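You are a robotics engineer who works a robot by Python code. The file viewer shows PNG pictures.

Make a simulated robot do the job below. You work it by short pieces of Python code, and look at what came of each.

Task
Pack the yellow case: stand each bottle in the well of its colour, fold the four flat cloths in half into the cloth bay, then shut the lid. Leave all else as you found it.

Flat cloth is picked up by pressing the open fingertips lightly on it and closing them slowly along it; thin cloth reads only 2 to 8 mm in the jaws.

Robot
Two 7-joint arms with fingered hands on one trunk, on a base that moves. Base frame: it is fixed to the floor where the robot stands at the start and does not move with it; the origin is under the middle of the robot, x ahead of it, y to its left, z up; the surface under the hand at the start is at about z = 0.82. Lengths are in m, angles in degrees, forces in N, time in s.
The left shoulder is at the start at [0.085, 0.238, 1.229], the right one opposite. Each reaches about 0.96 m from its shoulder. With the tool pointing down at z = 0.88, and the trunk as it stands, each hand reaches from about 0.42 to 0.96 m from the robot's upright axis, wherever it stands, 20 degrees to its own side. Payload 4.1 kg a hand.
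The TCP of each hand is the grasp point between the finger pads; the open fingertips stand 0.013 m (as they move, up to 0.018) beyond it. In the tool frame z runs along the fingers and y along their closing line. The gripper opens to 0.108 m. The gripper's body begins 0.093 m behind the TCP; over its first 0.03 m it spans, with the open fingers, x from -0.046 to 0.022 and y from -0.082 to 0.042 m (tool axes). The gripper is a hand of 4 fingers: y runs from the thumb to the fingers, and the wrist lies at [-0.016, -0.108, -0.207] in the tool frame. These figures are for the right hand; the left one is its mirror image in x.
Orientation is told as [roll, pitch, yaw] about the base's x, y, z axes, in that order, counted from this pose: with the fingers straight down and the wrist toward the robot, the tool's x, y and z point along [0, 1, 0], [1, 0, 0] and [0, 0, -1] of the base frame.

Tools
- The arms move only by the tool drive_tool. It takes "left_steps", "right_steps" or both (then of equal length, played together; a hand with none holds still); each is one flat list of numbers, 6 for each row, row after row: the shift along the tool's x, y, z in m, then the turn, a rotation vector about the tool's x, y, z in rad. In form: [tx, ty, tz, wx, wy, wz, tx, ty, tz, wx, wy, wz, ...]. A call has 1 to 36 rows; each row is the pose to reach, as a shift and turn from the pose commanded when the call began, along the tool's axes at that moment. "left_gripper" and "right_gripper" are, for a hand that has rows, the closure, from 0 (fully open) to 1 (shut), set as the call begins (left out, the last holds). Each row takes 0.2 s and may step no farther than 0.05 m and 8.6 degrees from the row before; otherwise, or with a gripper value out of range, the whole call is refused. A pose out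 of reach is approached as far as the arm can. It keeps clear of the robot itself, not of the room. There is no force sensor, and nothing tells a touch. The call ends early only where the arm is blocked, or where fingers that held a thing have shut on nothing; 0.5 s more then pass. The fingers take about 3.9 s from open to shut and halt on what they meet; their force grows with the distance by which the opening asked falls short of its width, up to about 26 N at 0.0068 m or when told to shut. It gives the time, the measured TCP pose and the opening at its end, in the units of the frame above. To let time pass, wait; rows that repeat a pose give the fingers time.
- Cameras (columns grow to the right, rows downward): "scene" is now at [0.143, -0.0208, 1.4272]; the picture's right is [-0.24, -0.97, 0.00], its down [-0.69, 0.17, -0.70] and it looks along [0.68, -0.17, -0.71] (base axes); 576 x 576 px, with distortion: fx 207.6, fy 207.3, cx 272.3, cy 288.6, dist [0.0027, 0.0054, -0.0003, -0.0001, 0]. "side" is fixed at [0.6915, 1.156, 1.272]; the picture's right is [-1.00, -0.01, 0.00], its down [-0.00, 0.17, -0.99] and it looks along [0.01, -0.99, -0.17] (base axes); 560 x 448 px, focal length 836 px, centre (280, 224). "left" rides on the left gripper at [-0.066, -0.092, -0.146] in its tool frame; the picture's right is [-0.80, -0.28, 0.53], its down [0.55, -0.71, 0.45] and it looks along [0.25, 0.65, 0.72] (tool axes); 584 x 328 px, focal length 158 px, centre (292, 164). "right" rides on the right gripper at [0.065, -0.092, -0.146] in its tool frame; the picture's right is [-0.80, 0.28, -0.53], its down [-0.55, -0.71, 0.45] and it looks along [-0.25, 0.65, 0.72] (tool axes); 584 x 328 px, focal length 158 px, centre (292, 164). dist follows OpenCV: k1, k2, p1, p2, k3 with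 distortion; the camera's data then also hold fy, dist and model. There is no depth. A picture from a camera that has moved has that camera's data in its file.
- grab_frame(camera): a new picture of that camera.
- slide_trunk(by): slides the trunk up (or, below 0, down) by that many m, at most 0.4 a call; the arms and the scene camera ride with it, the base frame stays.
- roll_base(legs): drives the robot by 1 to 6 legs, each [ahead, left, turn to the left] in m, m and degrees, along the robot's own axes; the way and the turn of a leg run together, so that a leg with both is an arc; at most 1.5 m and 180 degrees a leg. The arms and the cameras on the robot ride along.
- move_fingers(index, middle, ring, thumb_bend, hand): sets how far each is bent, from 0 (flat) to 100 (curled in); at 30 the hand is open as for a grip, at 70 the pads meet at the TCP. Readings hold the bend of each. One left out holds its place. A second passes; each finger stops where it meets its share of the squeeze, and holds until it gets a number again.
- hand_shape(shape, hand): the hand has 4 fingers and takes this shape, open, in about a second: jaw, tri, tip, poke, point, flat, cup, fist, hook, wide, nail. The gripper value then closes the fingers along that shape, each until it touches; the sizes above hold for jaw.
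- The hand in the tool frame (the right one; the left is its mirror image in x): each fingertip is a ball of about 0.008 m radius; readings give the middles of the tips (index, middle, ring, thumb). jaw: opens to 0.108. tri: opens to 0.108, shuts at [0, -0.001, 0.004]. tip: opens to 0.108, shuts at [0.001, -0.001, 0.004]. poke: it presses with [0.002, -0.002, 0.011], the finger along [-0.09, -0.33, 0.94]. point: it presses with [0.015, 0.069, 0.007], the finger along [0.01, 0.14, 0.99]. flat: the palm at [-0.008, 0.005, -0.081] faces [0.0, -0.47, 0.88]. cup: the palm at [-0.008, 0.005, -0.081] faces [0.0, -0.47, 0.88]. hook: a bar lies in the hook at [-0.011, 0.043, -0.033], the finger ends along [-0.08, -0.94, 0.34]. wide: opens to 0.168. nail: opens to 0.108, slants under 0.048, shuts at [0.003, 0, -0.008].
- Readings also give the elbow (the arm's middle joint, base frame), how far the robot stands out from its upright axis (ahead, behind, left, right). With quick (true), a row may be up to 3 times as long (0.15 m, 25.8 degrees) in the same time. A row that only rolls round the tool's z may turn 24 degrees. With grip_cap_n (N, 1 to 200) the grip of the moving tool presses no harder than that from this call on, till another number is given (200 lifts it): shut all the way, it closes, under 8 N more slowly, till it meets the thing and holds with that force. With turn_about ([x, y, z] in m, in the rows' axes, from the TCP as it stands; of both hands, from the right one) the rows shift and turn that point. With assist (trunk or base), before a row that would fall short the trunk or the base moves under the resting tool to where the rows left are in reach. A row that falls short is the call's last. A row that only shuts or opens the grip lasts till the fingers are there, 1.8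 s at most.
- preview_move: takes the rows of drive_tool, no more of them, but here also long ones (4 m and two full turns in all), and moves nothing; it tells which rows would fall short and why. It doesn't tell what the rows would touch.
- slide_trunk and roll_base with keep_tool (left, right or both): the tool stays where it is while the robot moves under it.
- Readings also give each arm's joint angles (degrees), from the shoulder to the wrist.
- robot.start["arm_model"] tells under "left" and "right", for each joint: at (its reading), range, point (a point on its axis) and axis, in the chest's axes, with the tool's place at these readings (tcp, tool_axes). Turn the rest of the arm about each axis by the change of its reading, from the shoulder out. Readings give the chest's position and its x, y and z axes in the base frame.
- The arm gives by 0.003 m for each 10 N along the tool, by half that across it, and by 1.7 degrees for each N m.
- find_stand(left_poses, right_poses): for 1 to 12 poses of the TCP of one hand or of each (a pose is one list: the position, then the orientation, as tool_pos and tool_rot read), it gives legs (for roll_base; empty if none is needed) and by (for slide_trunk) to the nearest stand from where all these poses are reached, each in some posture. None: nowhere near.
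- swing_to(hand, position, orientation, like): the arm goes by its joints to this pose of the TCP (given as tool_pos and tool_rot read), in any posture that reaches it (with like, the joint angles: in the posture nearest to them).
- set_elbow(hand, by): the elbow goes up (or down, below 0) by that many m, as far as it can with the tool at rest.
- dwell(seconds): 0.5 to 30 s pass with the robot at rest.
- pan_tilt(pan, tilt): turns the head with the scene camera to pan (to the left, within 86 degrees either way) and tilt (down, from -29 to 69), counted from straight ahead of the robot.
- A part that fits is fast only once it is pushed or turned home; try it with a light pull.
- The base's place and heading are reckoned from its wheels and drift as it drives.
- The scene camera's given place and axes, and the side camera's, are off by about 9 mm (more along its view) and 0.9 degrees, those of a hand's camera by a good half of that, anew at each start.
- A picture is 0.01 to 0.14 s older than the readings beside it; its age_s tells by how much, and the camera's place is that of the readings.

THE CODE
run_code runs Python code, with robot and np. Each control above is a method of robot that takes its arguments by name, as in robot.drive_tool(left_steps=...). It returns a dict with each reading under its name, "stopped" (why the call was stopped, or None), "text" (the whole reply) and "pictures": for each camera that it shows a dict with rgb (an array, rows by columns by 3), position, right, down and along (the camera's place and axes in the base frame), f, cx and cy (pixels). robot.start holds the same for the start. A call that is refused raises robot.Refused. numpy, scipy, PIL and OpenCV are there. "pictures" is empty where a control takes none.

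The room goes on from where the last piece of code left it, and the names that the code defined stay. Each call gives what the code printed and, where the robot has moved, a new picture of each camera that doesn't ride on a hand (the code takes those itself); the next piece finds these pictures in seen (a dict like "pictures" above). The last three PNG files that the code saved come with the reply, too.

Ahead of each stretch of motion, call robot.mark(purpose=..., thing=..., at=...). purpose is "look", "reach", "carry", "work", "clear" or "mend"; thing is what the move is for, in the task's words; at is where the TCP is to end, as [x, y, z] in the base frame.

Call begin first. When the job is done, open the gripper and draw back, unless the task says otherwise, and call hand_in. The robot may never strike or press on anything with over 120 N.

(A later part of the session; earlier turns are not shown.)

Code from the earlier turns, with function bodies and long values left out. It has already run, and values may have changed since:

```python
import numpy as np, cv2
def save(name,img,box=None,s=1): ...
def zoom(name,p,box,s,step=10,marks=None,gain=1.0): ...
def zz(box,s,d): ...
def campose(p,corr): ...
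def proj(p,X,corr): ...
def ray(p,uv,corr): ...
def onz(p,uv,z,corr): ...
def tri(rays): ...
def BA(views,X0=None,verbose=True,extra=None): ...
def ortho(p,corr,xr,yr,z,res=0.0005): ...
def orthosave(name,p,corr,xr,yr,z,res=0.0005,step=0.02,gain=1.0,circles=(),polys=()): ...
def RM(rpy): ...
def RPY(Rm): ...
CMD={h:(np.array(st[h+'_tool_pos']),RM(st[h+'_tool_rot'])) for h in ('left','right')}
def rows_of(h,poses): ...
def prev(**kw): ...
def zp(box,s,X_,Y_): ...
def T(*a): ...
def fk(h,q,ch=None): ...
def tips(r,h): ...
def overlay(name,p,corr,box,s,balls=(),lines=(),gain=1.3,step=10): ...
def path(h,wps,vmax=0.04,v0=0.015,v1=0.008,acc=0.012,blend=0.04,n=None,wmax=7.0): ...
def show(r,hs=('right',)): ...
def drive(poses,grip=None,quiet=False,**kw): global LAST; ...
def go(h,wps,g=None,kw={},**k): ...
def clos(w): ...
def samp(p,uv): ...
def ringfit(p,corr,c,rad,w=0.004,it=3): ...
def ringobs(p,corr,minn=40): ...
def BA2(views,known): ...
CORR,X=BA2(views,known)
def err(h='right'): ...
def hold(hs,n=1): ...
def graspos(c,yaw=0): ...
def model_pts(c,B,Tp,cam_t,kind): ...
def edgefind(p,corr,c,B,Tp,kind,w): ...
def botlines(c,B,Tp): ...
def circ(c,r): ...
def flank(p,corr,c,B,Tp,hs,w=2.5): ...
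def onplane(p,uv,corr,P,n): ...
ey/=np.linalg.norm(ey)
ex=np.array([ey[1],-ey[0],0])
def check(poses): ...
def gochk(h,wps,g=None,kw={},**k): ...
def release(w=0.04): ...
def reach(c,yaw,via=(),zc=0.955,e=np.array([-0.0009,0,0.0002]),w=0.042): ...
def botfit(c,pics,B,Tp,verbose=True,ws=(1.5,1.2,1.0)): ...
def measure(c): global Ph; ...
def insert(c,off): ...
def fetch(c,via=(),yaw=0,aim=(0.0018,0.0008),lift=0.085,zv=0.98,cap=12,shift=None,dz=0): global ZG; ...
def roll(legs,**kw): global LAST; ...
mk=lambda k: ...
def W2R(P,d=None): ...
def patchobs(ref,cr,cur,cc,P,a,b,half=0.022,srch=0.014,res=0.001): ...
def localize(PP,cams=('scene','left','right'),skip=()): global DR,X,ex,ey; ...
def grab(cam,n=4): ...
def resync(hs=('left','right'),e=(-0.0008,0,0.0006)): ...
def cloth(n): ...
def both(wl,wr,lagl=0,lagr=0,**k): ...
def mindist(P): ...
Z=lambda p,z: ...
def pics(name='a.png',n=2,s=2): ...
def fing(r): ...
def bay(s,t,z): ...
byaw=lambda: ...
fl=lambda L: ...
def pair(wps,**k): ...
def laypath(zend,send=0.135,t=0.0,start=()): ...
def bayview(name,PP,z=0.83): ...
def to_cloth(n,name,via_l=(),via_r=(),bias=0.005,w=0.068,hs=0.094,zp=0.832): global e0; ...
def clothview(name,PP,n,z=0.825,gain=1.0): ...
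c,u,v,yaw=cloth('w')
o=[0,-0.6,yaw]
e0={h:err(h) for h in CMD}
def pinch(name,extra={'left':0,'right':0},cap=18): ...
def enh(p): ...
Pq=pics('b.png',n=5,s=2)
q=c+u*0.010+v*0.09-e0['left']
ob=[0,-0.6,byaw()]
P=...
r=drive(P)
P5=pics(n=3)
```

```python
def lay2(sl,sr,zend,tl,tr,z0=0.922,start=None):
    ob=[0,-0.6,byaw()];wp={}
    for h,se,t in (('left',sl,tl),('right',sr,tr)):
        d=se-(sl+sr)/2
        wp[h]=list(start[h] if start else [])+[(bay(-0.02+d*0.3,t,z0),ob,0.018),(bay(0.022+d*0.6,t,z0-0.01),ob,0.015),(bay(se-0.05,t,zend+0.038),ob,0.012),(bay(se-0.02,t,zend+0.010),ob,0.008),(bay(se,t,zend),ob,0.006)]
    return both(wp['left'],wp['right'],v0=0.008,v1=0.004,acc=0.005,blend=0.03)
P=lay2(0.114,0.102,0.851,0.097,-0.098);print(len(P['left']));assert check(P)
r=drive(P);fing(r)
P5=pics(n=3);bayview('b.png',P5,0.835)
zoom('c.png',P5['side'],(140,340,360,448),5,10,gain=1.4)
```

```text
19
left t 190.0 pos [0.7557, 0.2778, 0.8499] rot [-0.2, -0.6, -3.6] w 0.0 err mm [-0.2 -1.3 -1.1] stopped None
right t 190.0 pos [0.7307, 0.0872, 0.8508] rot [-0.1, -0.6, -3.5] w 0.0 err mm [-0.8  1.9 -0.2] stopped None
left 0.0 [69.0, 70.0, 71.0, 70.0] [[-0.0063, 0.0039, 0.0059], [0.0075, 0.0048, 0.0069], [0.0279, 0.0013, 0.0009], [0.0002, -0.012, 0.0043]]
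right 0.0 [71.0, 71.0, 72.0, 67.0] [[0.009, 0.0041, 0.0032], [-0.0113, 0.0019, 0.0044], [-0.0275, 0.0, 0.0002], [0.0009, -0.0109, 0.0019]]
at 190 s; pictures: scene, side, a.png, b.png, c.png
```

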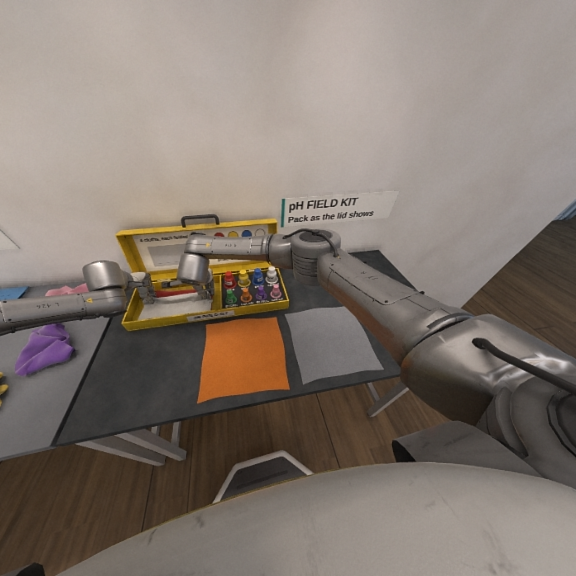

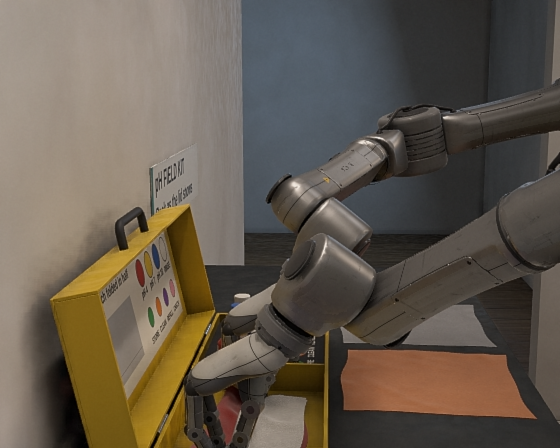

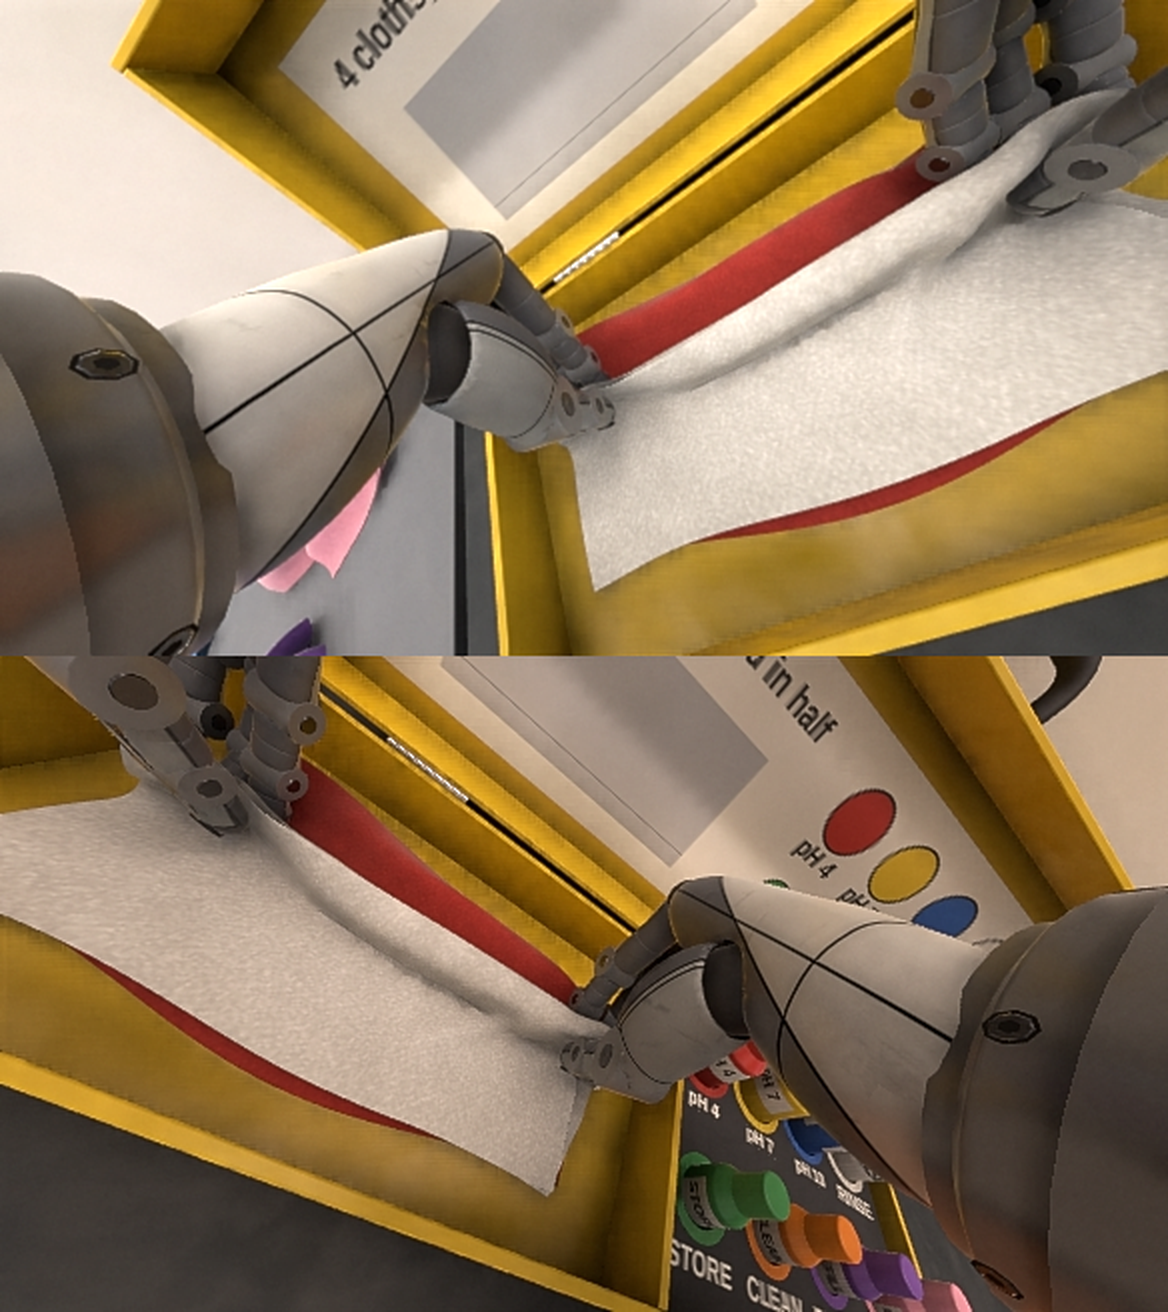

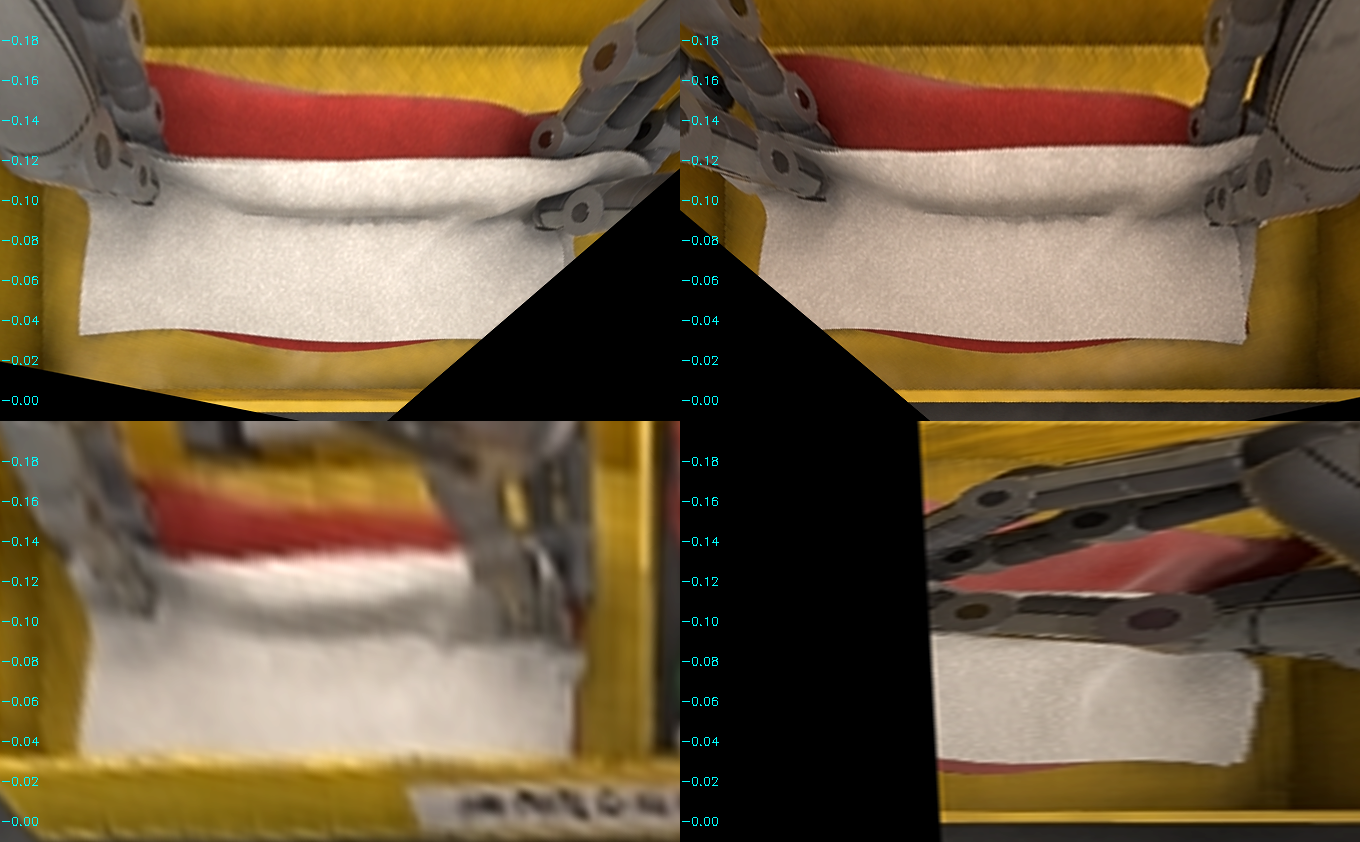

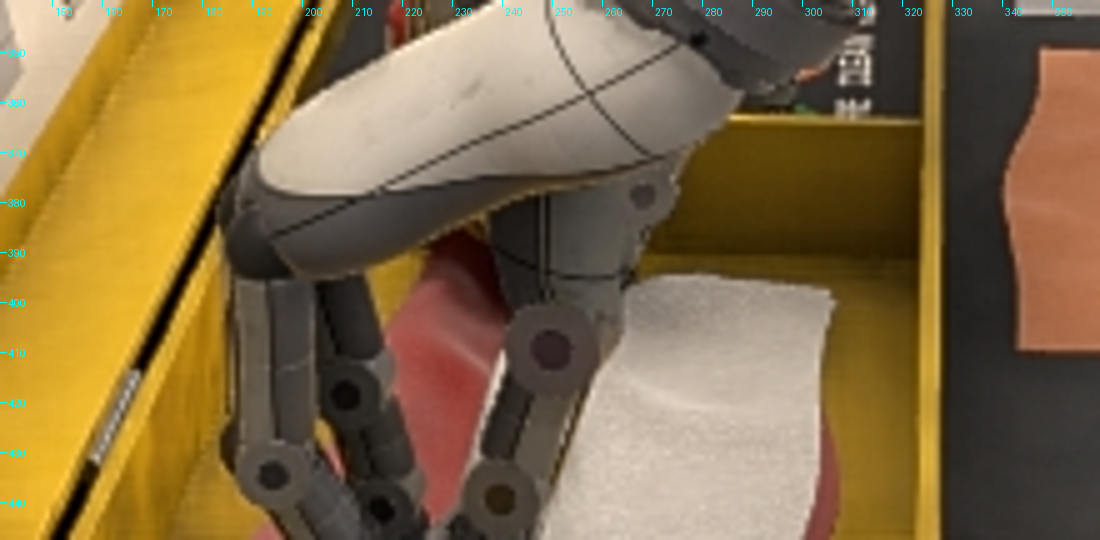

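```python
def sweep(sl,sr,z,tl,tr,send=0.148,w=0.026,ztop=0.92):
    ob=[0,-0.6,byaw()];wp={}
    for h,s0,t in (('left',sl,tl),('right',sr,tr)):
        wp[h]=[(bay(s0+0.011,t,z+0.001),ob,0.0025),(bay(send-0.006,t,max(z+0.008,0.860)),ob,0.007),(bay(send,t,z+0.03),ob,0.008),(bay(send-0.004,t,ztop),ob,0.015)]
    P=both(wp['left'],wp['right'],v0=0.001,v1=0.01,acc=0.003,blend=0.01);assert check(P)
    return drive(P,{'left':clos(w),'right':clos(w)})
robot.mark(purpose='clear',thing='white cloth',at=list(map(float,bay(0.144,-0.098,0.92))))
r=sweep(0.114,0.102,0.851,0.096,-0.097)
P5=pics(n=3);bayview('b.png',P5,0.837)
zoom('c.png',P5['side'],(140,340,360,448),5,10,gain=1.4)
```

```text
left t 193.8 pos [0.7849, 0.2766, 0.9187] rot [-0.1, -0.7, -3.6] w 0.0288 err mm [-0.9  0.4 -1.3] stopped None
right t 193.8 pos [0.7724, 0.0846, 0.9201] rot [-0.2, -0.7, -3.5] w 0.0266 err mm [-1.   1.   0.1] stopped None
at 194 s; pictures: scene, side, a.png, b.png, c.png
```

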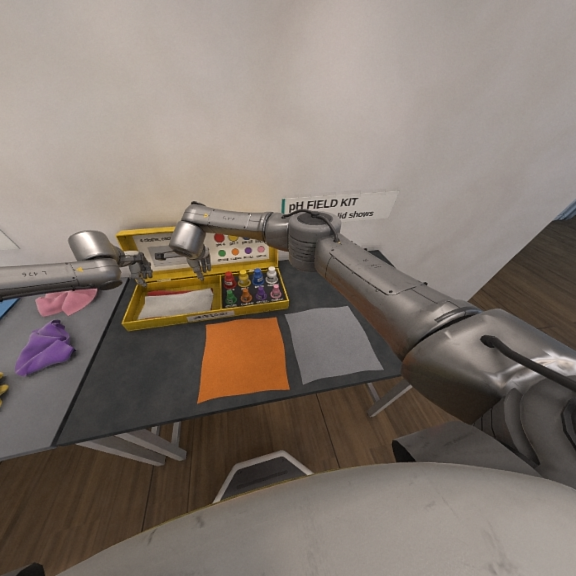

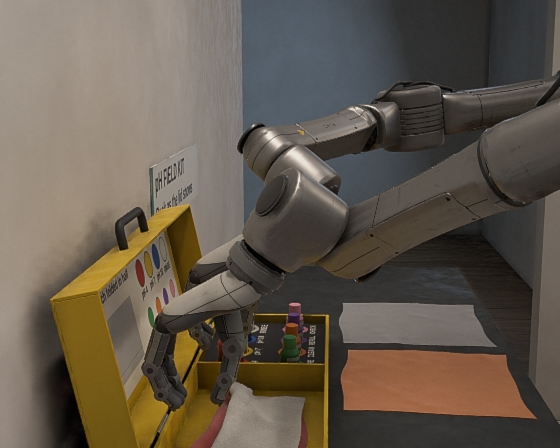

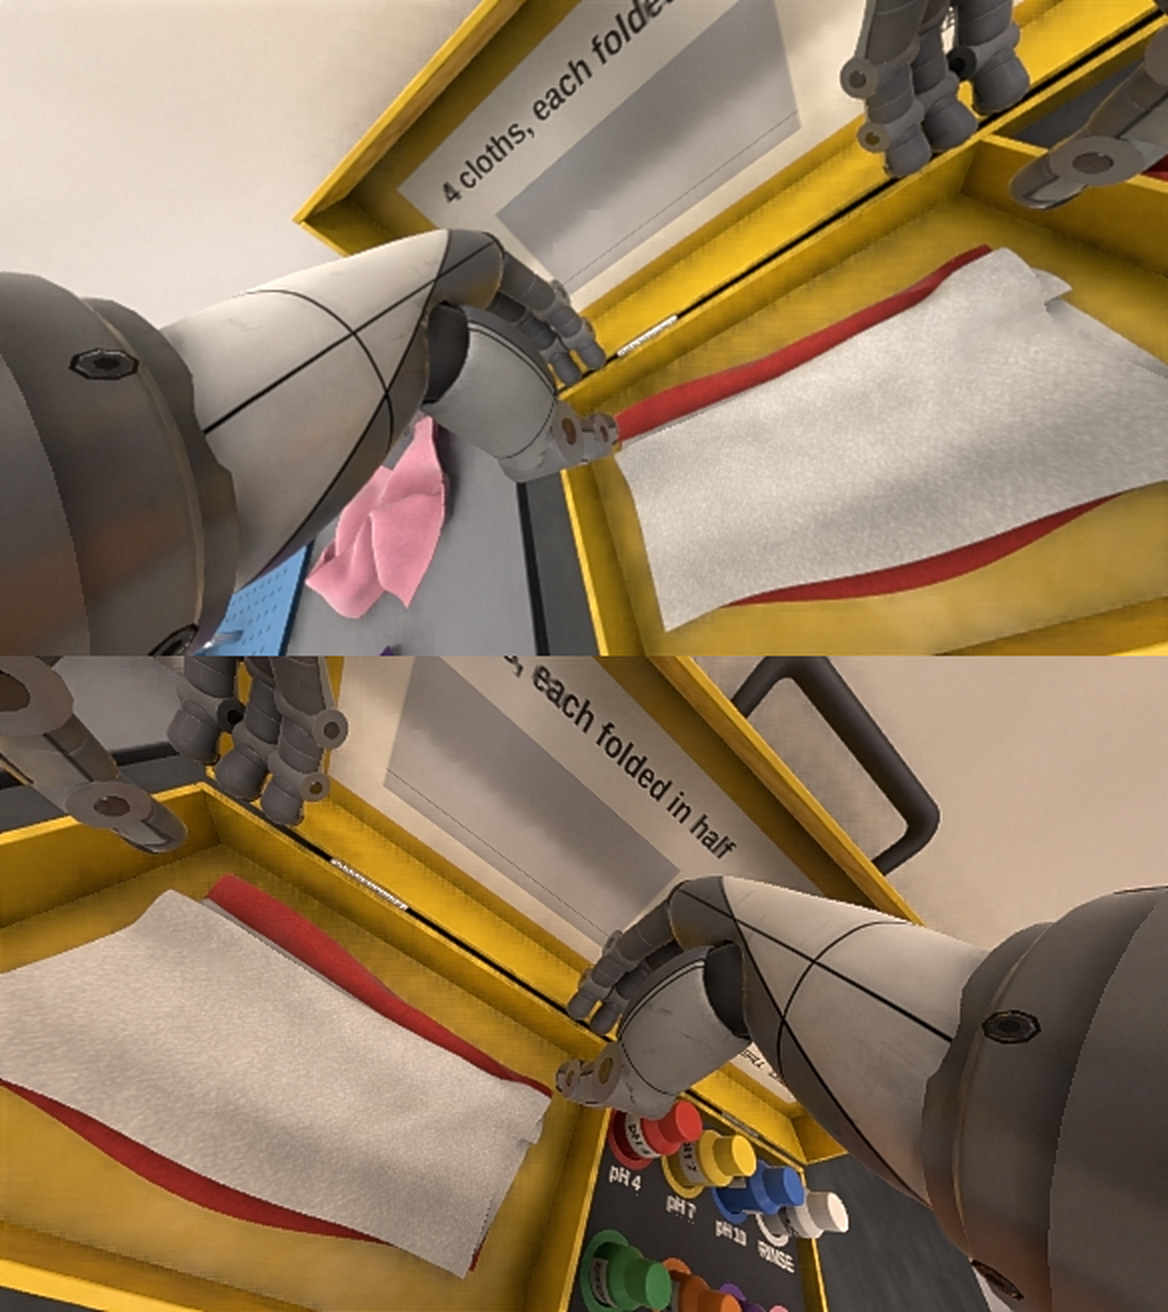

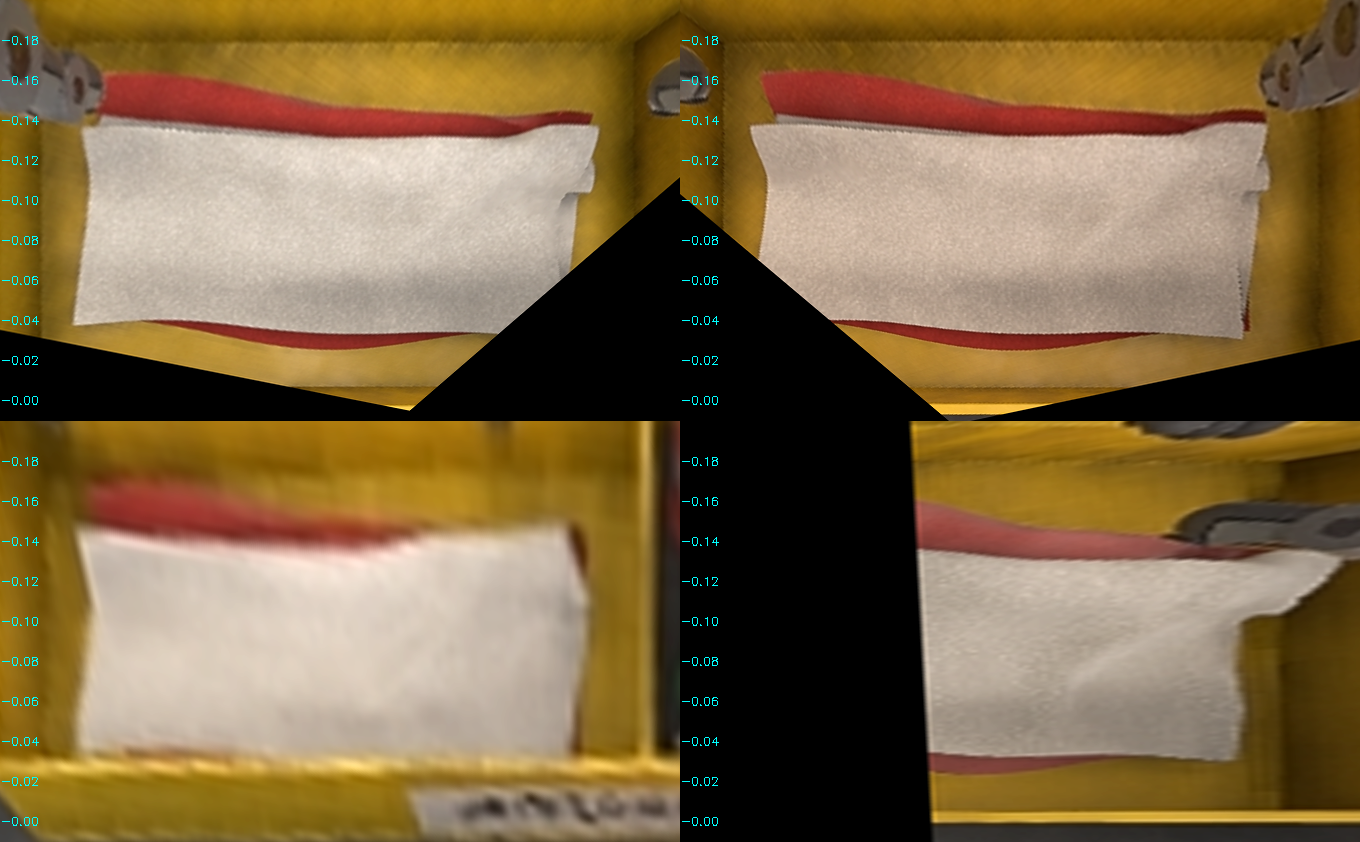

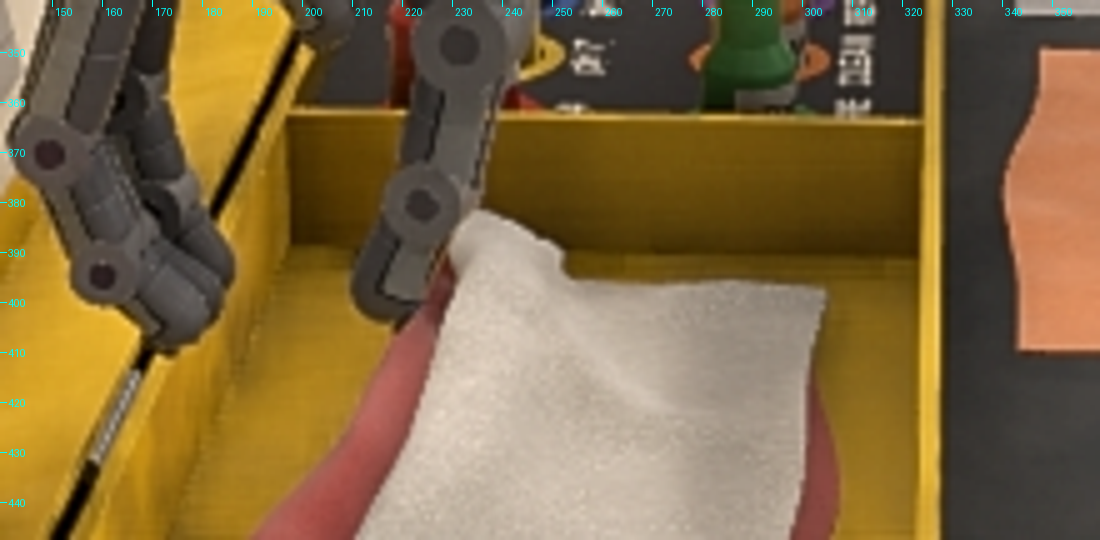

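```python
P5={k:grab(k,10) for k in ['scene','side','left','right']}
zoom('a.png',enh(P5['left']),(420,100,584,220),8,10,gain=1.1)
zoom('b.png',enh(P5['right']),(50,85,290,250),5.5,10,gain=1.3)
zoom('c.png',enh(P5['side']),(190,370,320,448),10,10,gain=1.2)
```

```text
at 194 s; pictures: a.png, b.png, c.png
```

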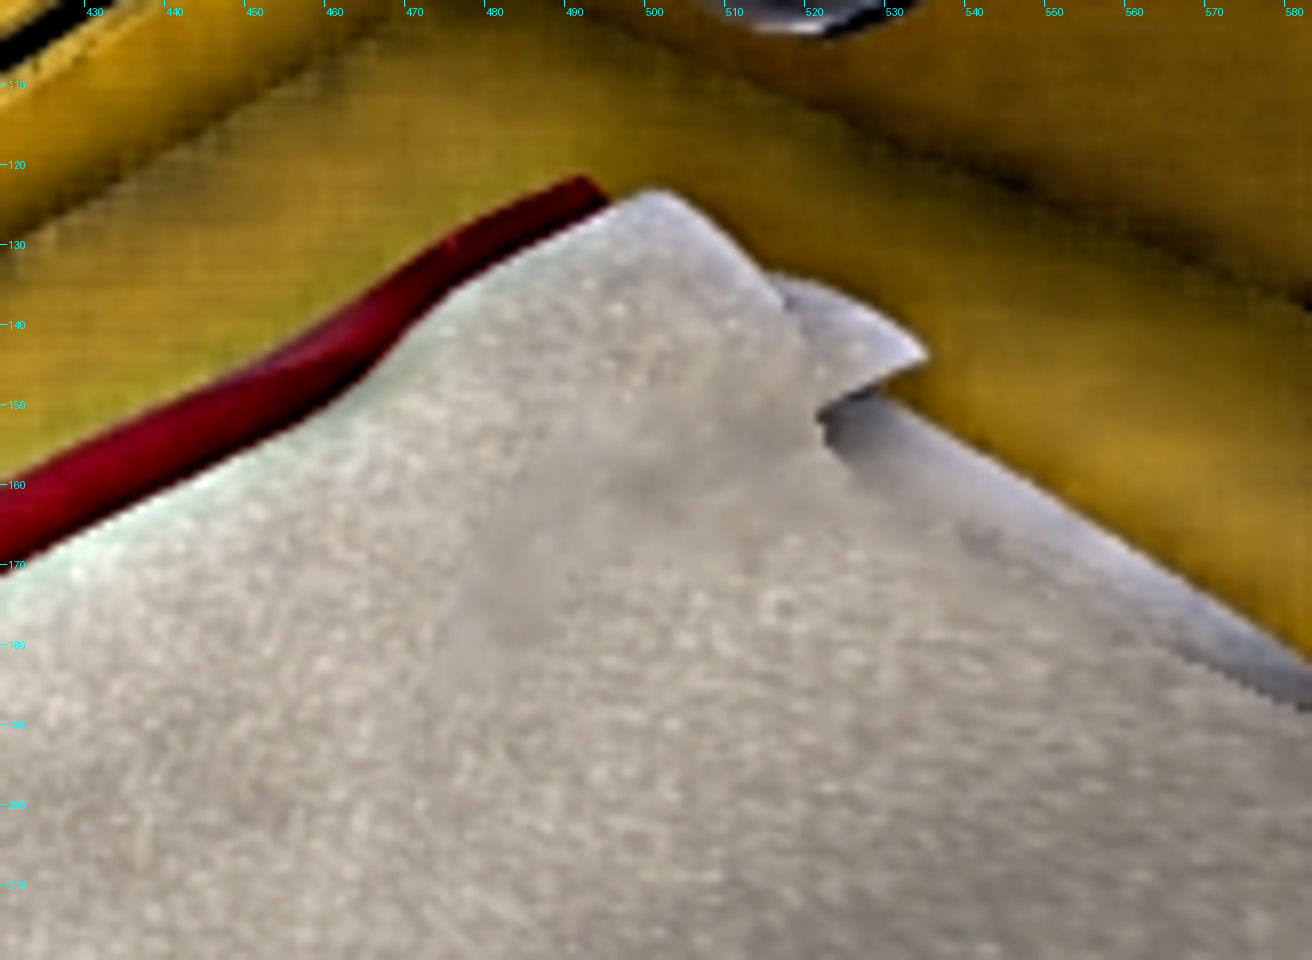

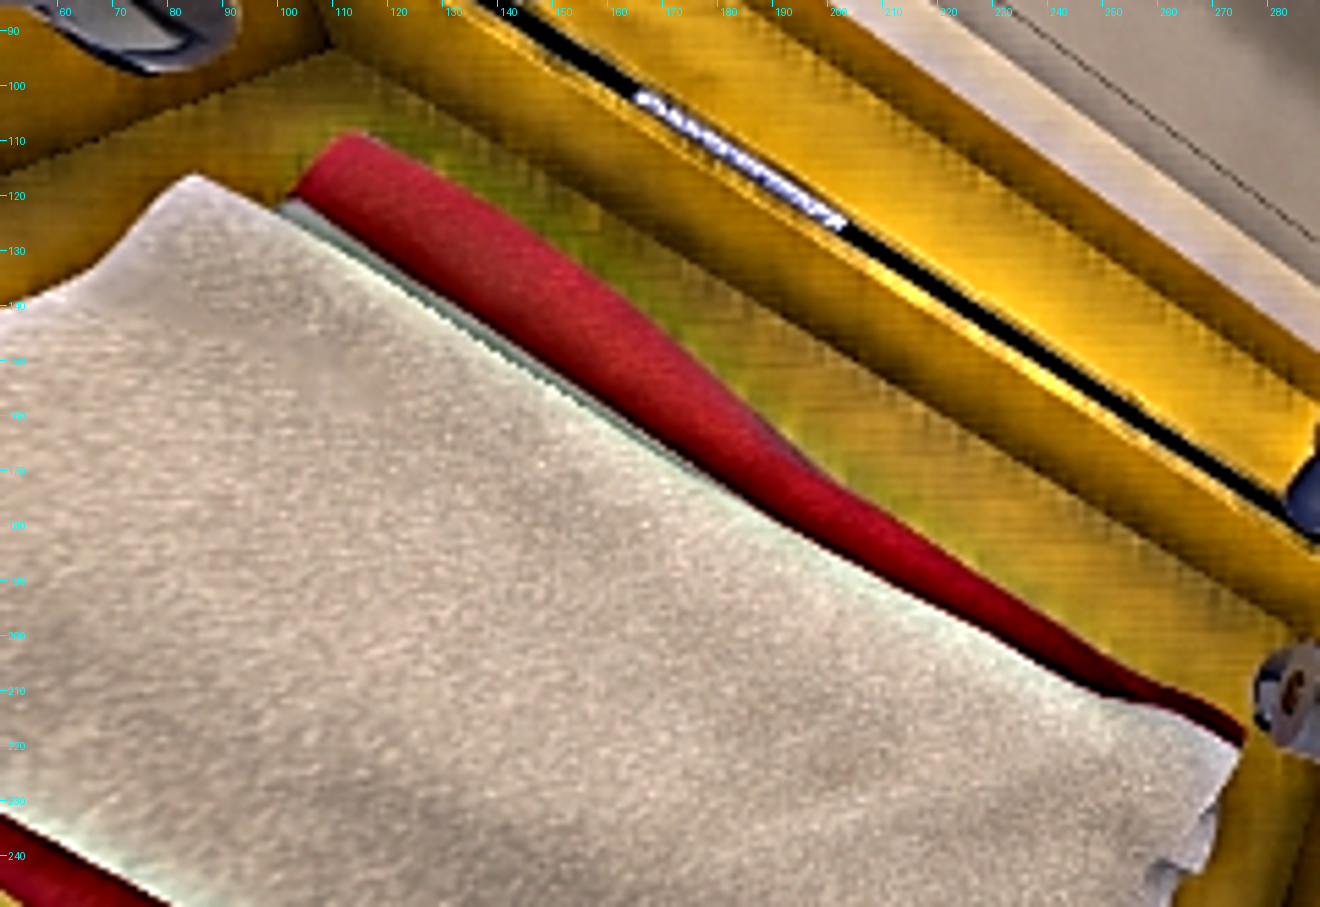

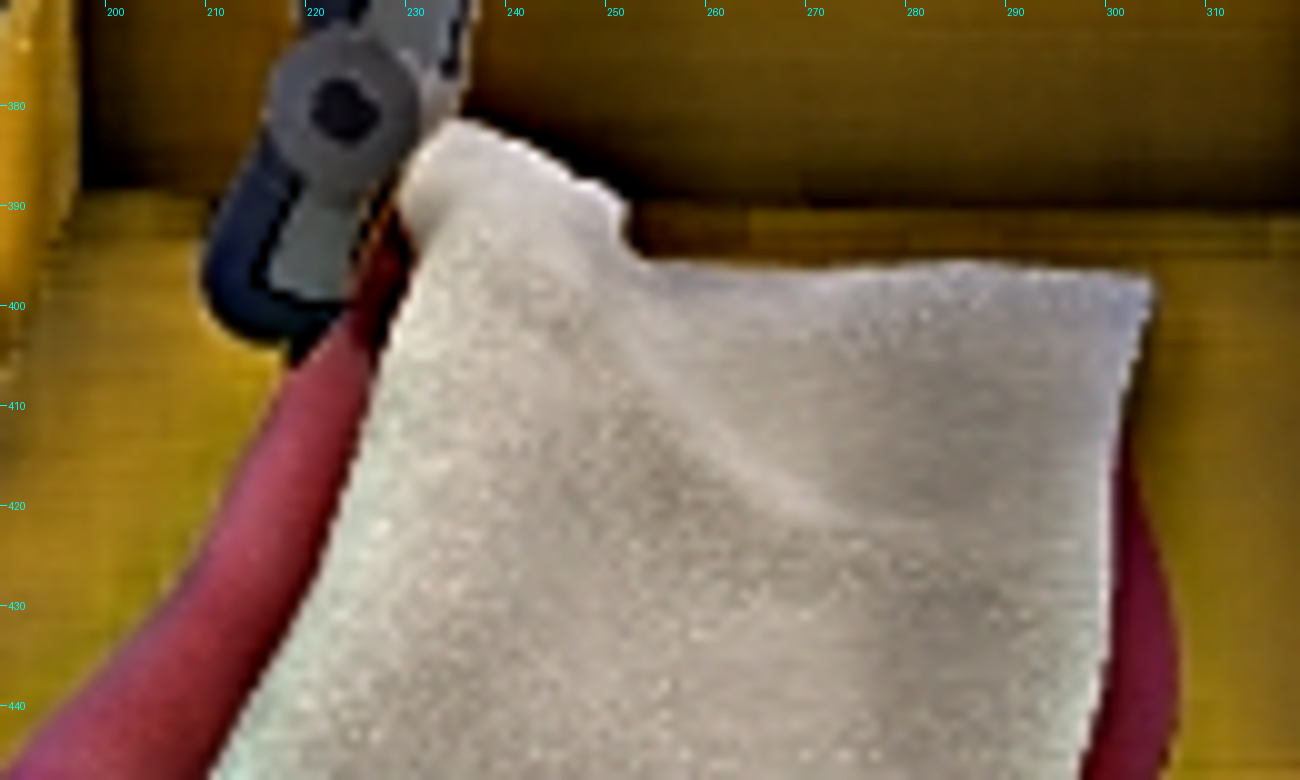

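```python
def height(PP,s,t,zs=np.arange(0.826,0.866,0.0005),half=0.011):
    g=np.arange(-half,half+1e-9,0.0008);sc=[]
    for z in zs:
        G=(bay(s,t,z)+g[:,None,None]*ex+g[None,:,None]*ey).reshape(-1,3);v=[]
        for k in('left','right'):
            a=samp(PP[k],proj(PP[k],G,CORR[k])).mean(1).reshape(len(g),len(g)).astype(np.float32)
            a=cv2.GaussianBlur(a,(0,0),1.2)-cv2.GaussianBlur(a,(0,0),4);a=a.ravel();v.append((a-a.mean())/a.std())
        sc.append((v[0]*v[1]).mean())
    return zs[np.argmax(sc)],max(sc)
for s in (0.12,0.10,0.08,0.06):
    print(s,['%.4f(%.2f)'%height(P5,s,t) for t in (0.10,0.08,0.04,0,-0.04,-0.08,-0.095)])
```

```text
0.12 ['0.8580(0.92)', '0.8660(0.98)', '0.8510(0.99)', '0.8640(0.98)', '0.8630(0.98)', '0.8575(0.96)', '0.8605(0.98)']
0.1 ['0.8390(0.78)', '0.8365(0.85)', '0.8370(0.74)', '0.8390(0.62)', '0.8480(0.67)', '0.8455(0.65)', '0.8405(0.57)']
0.08 ['0.8385(0.88)', '0.8370(0.93)', '0.8355(0.93)', '0.8350(0.89)', '0.8380(0.85)', '0.8350(0.90)', '0.8355(0.85)']
0.06 ['0.8395(0.85)', '0.8380(0.83)', '0.8370(0.91)', '0.8355(0.94)', '0.8355(0.94)', '0.8350(0.93)', '0.8350(0.85)']
at 194 s; pictures: none, as the robot has not moved
```

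```python
robot.mark(purpose='mend',thing='white cloth',at=list(map(float,bay(0.13,-0.088,0.845))))
for h in('left','right'): r=robot.move_fingers(index=92,middle=92,ring=92,thumb_bend=50,hand=h);LAST=r
fing(r)
ob=[0,0,byaw()];e0={h:err(h) for h in CMD};TT={'left':0.088,'right':-0.086}
def thumb_at(h,s,zb): return bay(s,TT[h],zb+0.0075)-RM(ob)@np.array(LAST[h+'_fingertips'][3])*[1,0,1]-e0[h]
S0_={'left':0.094,'right':0.088};ZB={'left':0.8345,'right':0.8338}
wp={h:[(thumb_at(h,S0_[h],0.86),ob,0.02),(thumb_at(h,S0_[h],ZB[h]),ob,0.006)] for h in TT}
P=both(wp['left'],wp['right'],v1=0.003);assert check(P)
r=drive(P);print('give',[(err(h)-e0[h])*1000 for h in CMD])
wp={h:[(thumb_at(h,S0_[h]-0.024,ZB[h]),ob,0.004)] for h in TT}
r=drive(both(wp['left'],wp['right'],v0=0.003,v1=0.003));print('give',[(err(h)-e0[h])*1000 for h in CMD])
P5=pics(n=4);bayview('b.png',P5,0.837)
zoom('c.png',P5['side'],(140,340,360,448),5,10,gain=1.4)
```

```text
left 0.0281 [83.0, 87.0, 87.0, 9.0] [[-0.0036, -0.0169, -0.0229], [0.0107, -0.0188, -0.0338], [0.0267, -0.0221, -0.0374], [0.0064, -0.0512, 0.0021]]
right 0.0134 [78.0, 79.0, 78.0, 55.0] [[0.0047, -0.0117, -0.0114], [-0.0105, -0.0112, -0.014], [-0.0269, -0.011, -0.0161], [-0.0034, -0.0349, 0.0028]]
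left t 198.5 pos [0.7864, 0.2711, 0.8447] rot [-0.1, 0.0, -3.6] w 0.048 err mm [-0.2  0.  -0.9] stopped None
right t 198.5 pos [0.7537, 0.0979, 0.8442] rot [-0.2, -0.1, -3.5] w 0.0373 err mm [-0.4  0.4 -0.3] stopped None
give [array([ 0.3435, -0.2946,  0.6   ]), array([ 0.3909, -0.2337,  0.1   ])]
left t 200.0 pos [0.7676, 0.2727, 0.845] rot [-0.1, 0.0, -3.6] w 0.0493 err mm [-0.4  0.1 -1.5] stopped None
right t 200.0 pos [0.7512, 0.0999, 0.8432] rot [-0.2, -0.1, -3.5] w 0.0482 err mm [-0.5  0.9 -0.3] stopped None
give [array([ 0.2245, -0.2283,  0.    ]), array([0.2236, 0.2326, 0.1   ])]
at 200 s; pictures: scene, side, a.png, b.png, c.png
```

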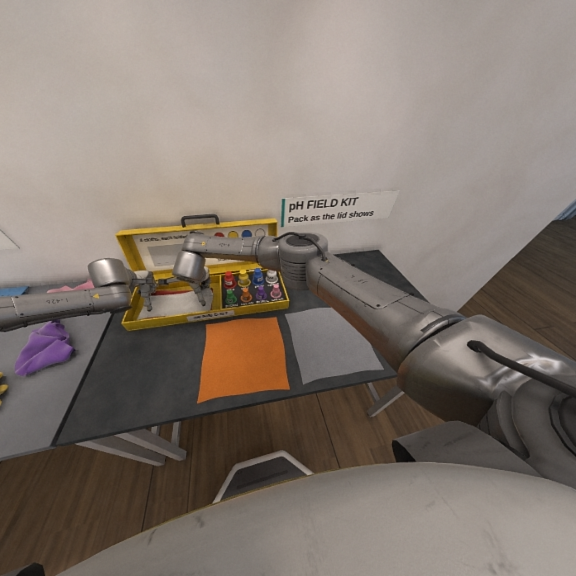

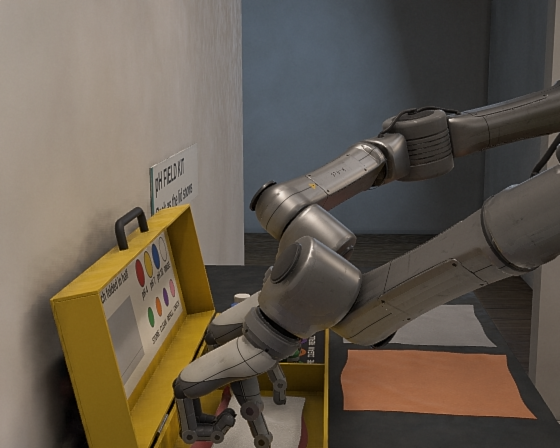

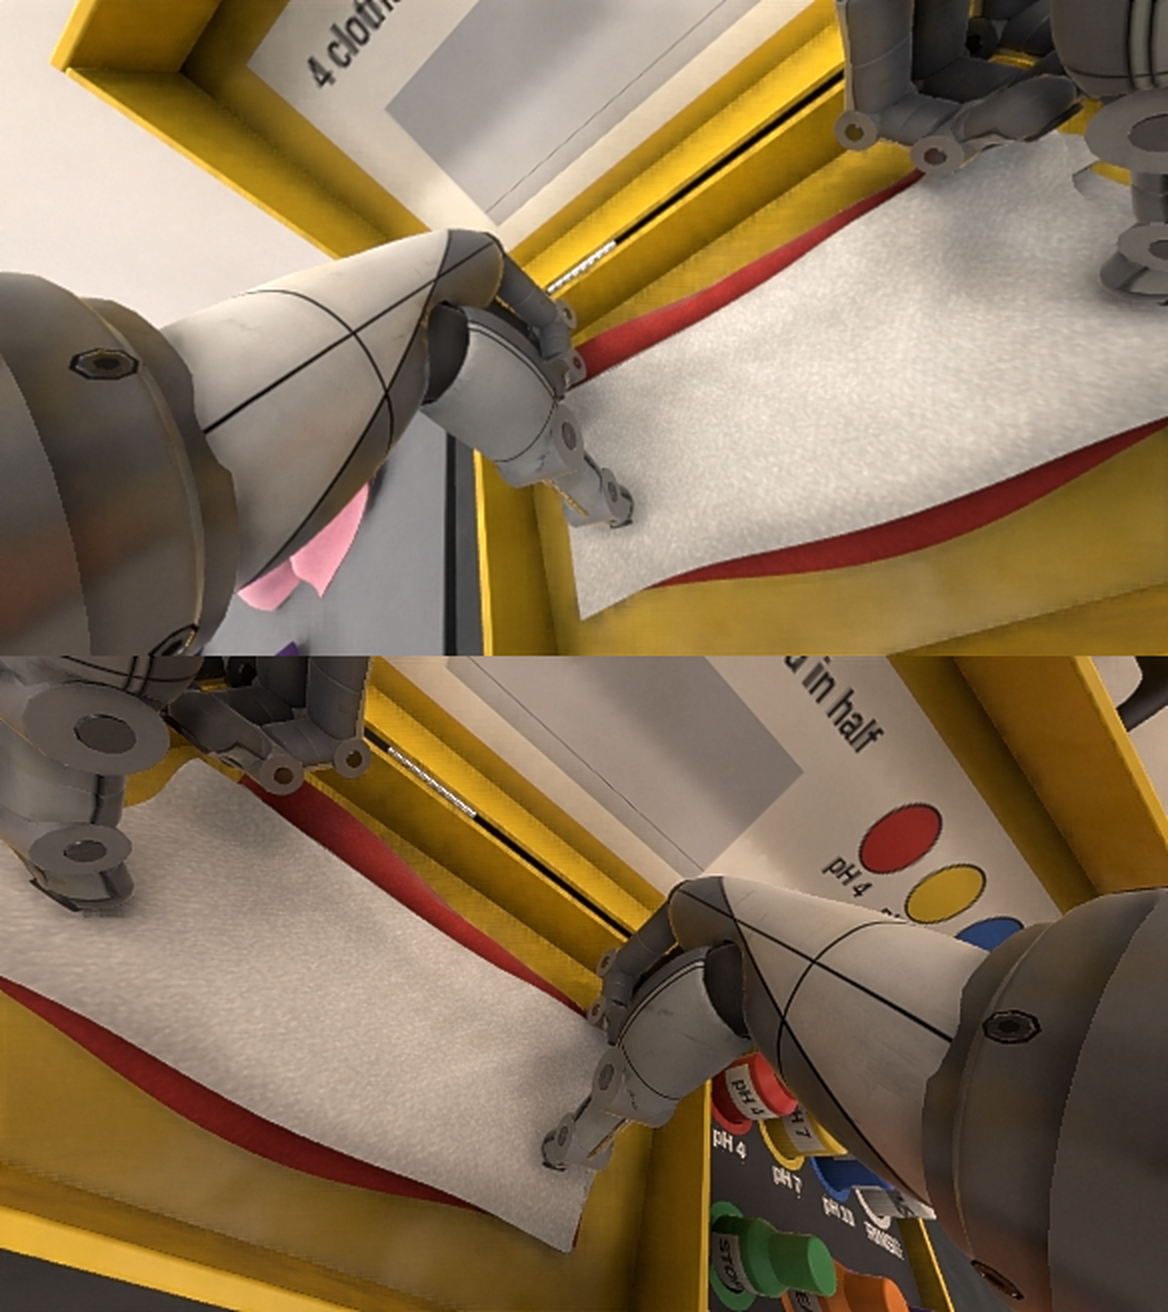

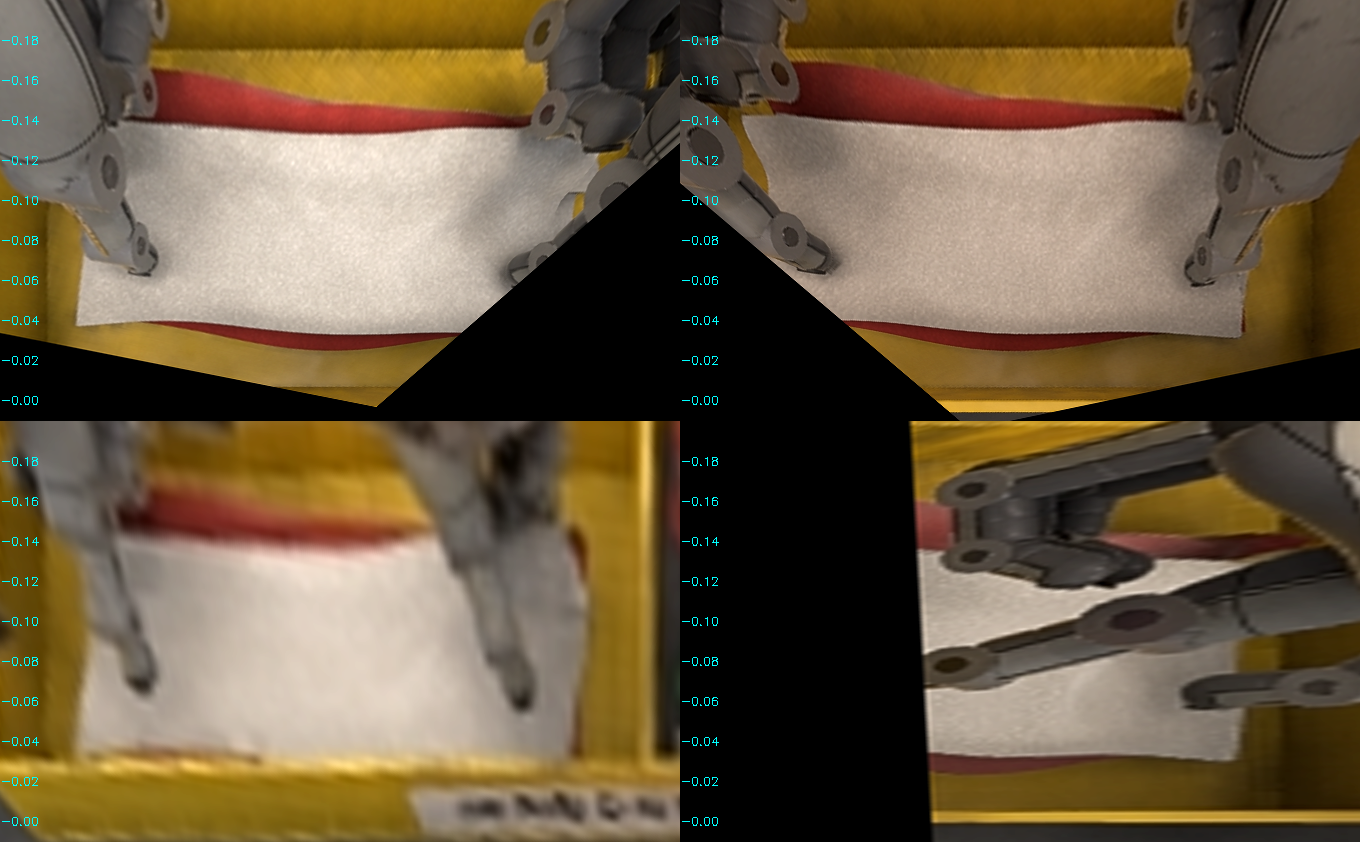

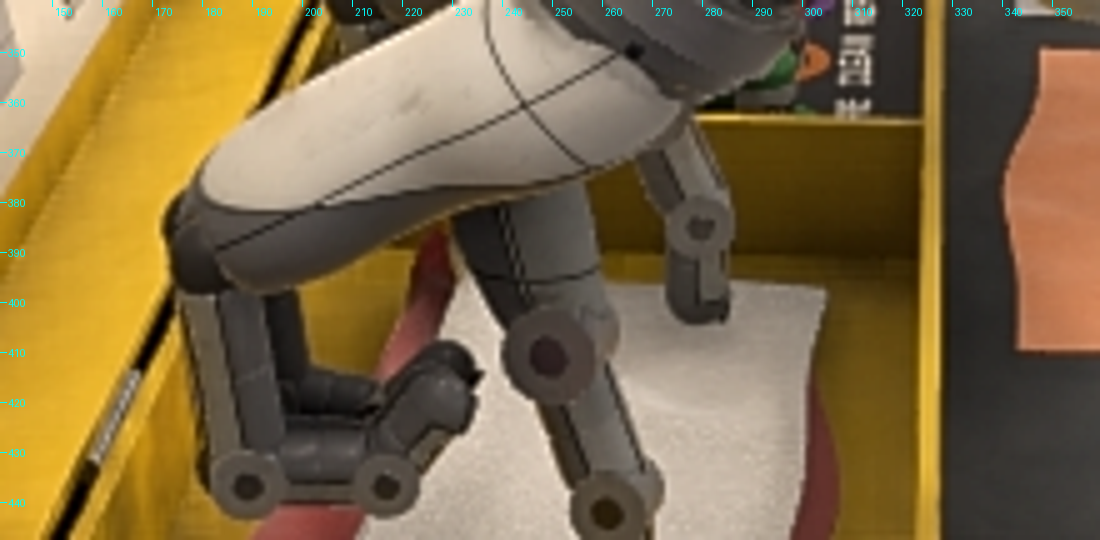

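```python
fing(LAST)
def sco(p): return np.array([(p-bay(0,0,0))@ex,(p-bay(0,0,0))@ey,p[2]])
tl=tips(LAST,'left');print('thumbs',sco(tl[3]),sco(tips(LAST,'right')[3]),'tcp',sco(np.array(LAST['left_tool_pos'])))
print('PIP',sco(onplane(P5['side'],zp((140,340),5,246,486),CORR['side'],tl[2]+ey*0.008,ey)))
print('r thumb visual',sco(onplane(P5['side'],zp((140,340),5,697,324),CORR['side'],tips(LAST,'right')[3],ey)))
print([height(P5,0.07,t) for t in (0.06,0.03,0,-0.03,-0.06)])
```

```text
left 0.0493 [92.0, 92.0, 92.0, 16.0] [[-0.0042, -0.0163, -0.0464], [0.0106, -0.0137, -0.0466], [0.0269, -0.0181, -0.052], [0.0067, -0.0565, 0.003]]
right 0.0482 [92.0, 92.0, 92.0, 14.0] [[0.0035, -0.0159, -0.0455], [-0.0107, -0.0145, -0.0468], [-0.0267, -0.0178, -0.0524], [-0.0083, -0.055, 0.0019]]
thumbs [0.0696 0.098  0.842 ] [ 0.0658 -0.0906  0.8412] tcp [0.1261 0.0914 0.845 ]
PIP [0.1481 0.1263 0.8843]
r thumb visual [ 0.0644 -0.0906  0.8331]
[(np.float64(0.8379999999999986), np.float32(0.8055174)), (np.float64(0.8369999999999987), np.float32(0.8725749)), (np.float64(0.8359999999999989), np.float32(0.860877)), (np.float64(0.8379999999999986), np.float32(0.7738449)), (np.float64(0.8359999999999989), np.float32(0.7784625))]
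at 200 s; pictures: none, as the robot has not moved
```

```python
TT={'left':0.094,'right':-0.088}
def thumb_at(h,s,zb): return bay(s,TT[h],zb+0.0075)-RM(ob)@np.array(LAST[h+'_fingertips'][3])-e0[h]
e0={h:err(h) for h in CMD};ZB={'left':0.8312,'right':0.8308};S0_={'left':0.092,'right':0.088}
wp={h:[(thumb_at(h,S0_[h]-0.012,0.839),ob,0.008),(thumb_at(h,S0_[h],0.838),ob,0.006),(thumb_at(h,S0_[h],ZB[h]),ob,0.003),(thumb_at(h,S0_[h]-0.022,ZB[h]),ob,0.004)] for h in TT}
P=both(wp['left'],wp['right'],v0=0.004,v1=0.003,blend=0.002);assert check(P)
r=drive(P);print('give',[(err(h)-e0[h])*1000 for h in CMD],[sco(tips(r,h)[3]) for h in CMD])
P5=pics(n=4);bayview('b.png',P5,0.836)
zoom('c.png',P5['side'],(140,340,360,448),5,10,gain=1.4)
```

```text
left t 202.7 pos [0.7677, 0.2684, 0.8421] rot [-0.1, -0.1, -3.6] w 0.0493 err mm [-0.4 -0.1 -1.1] stopped None
right t 202.7 pos [0.7519, 0.1015, 0.8401] rot [-0.2, -0.1, -3.6] w 0.0485 err mm [-0.2  0.  -0.4] stopped None
give [array([-0.059 , -0.2192,  0.4   ]), array([ 0.3017, -0.812 , -0.1   ])] [array([0.07  , 0.0937, 0.839 ]), array([ 0.0665, -0.0865,  0.8369])]
at 203 s; pictures: scene, side, a.png, b.png, c.png
```

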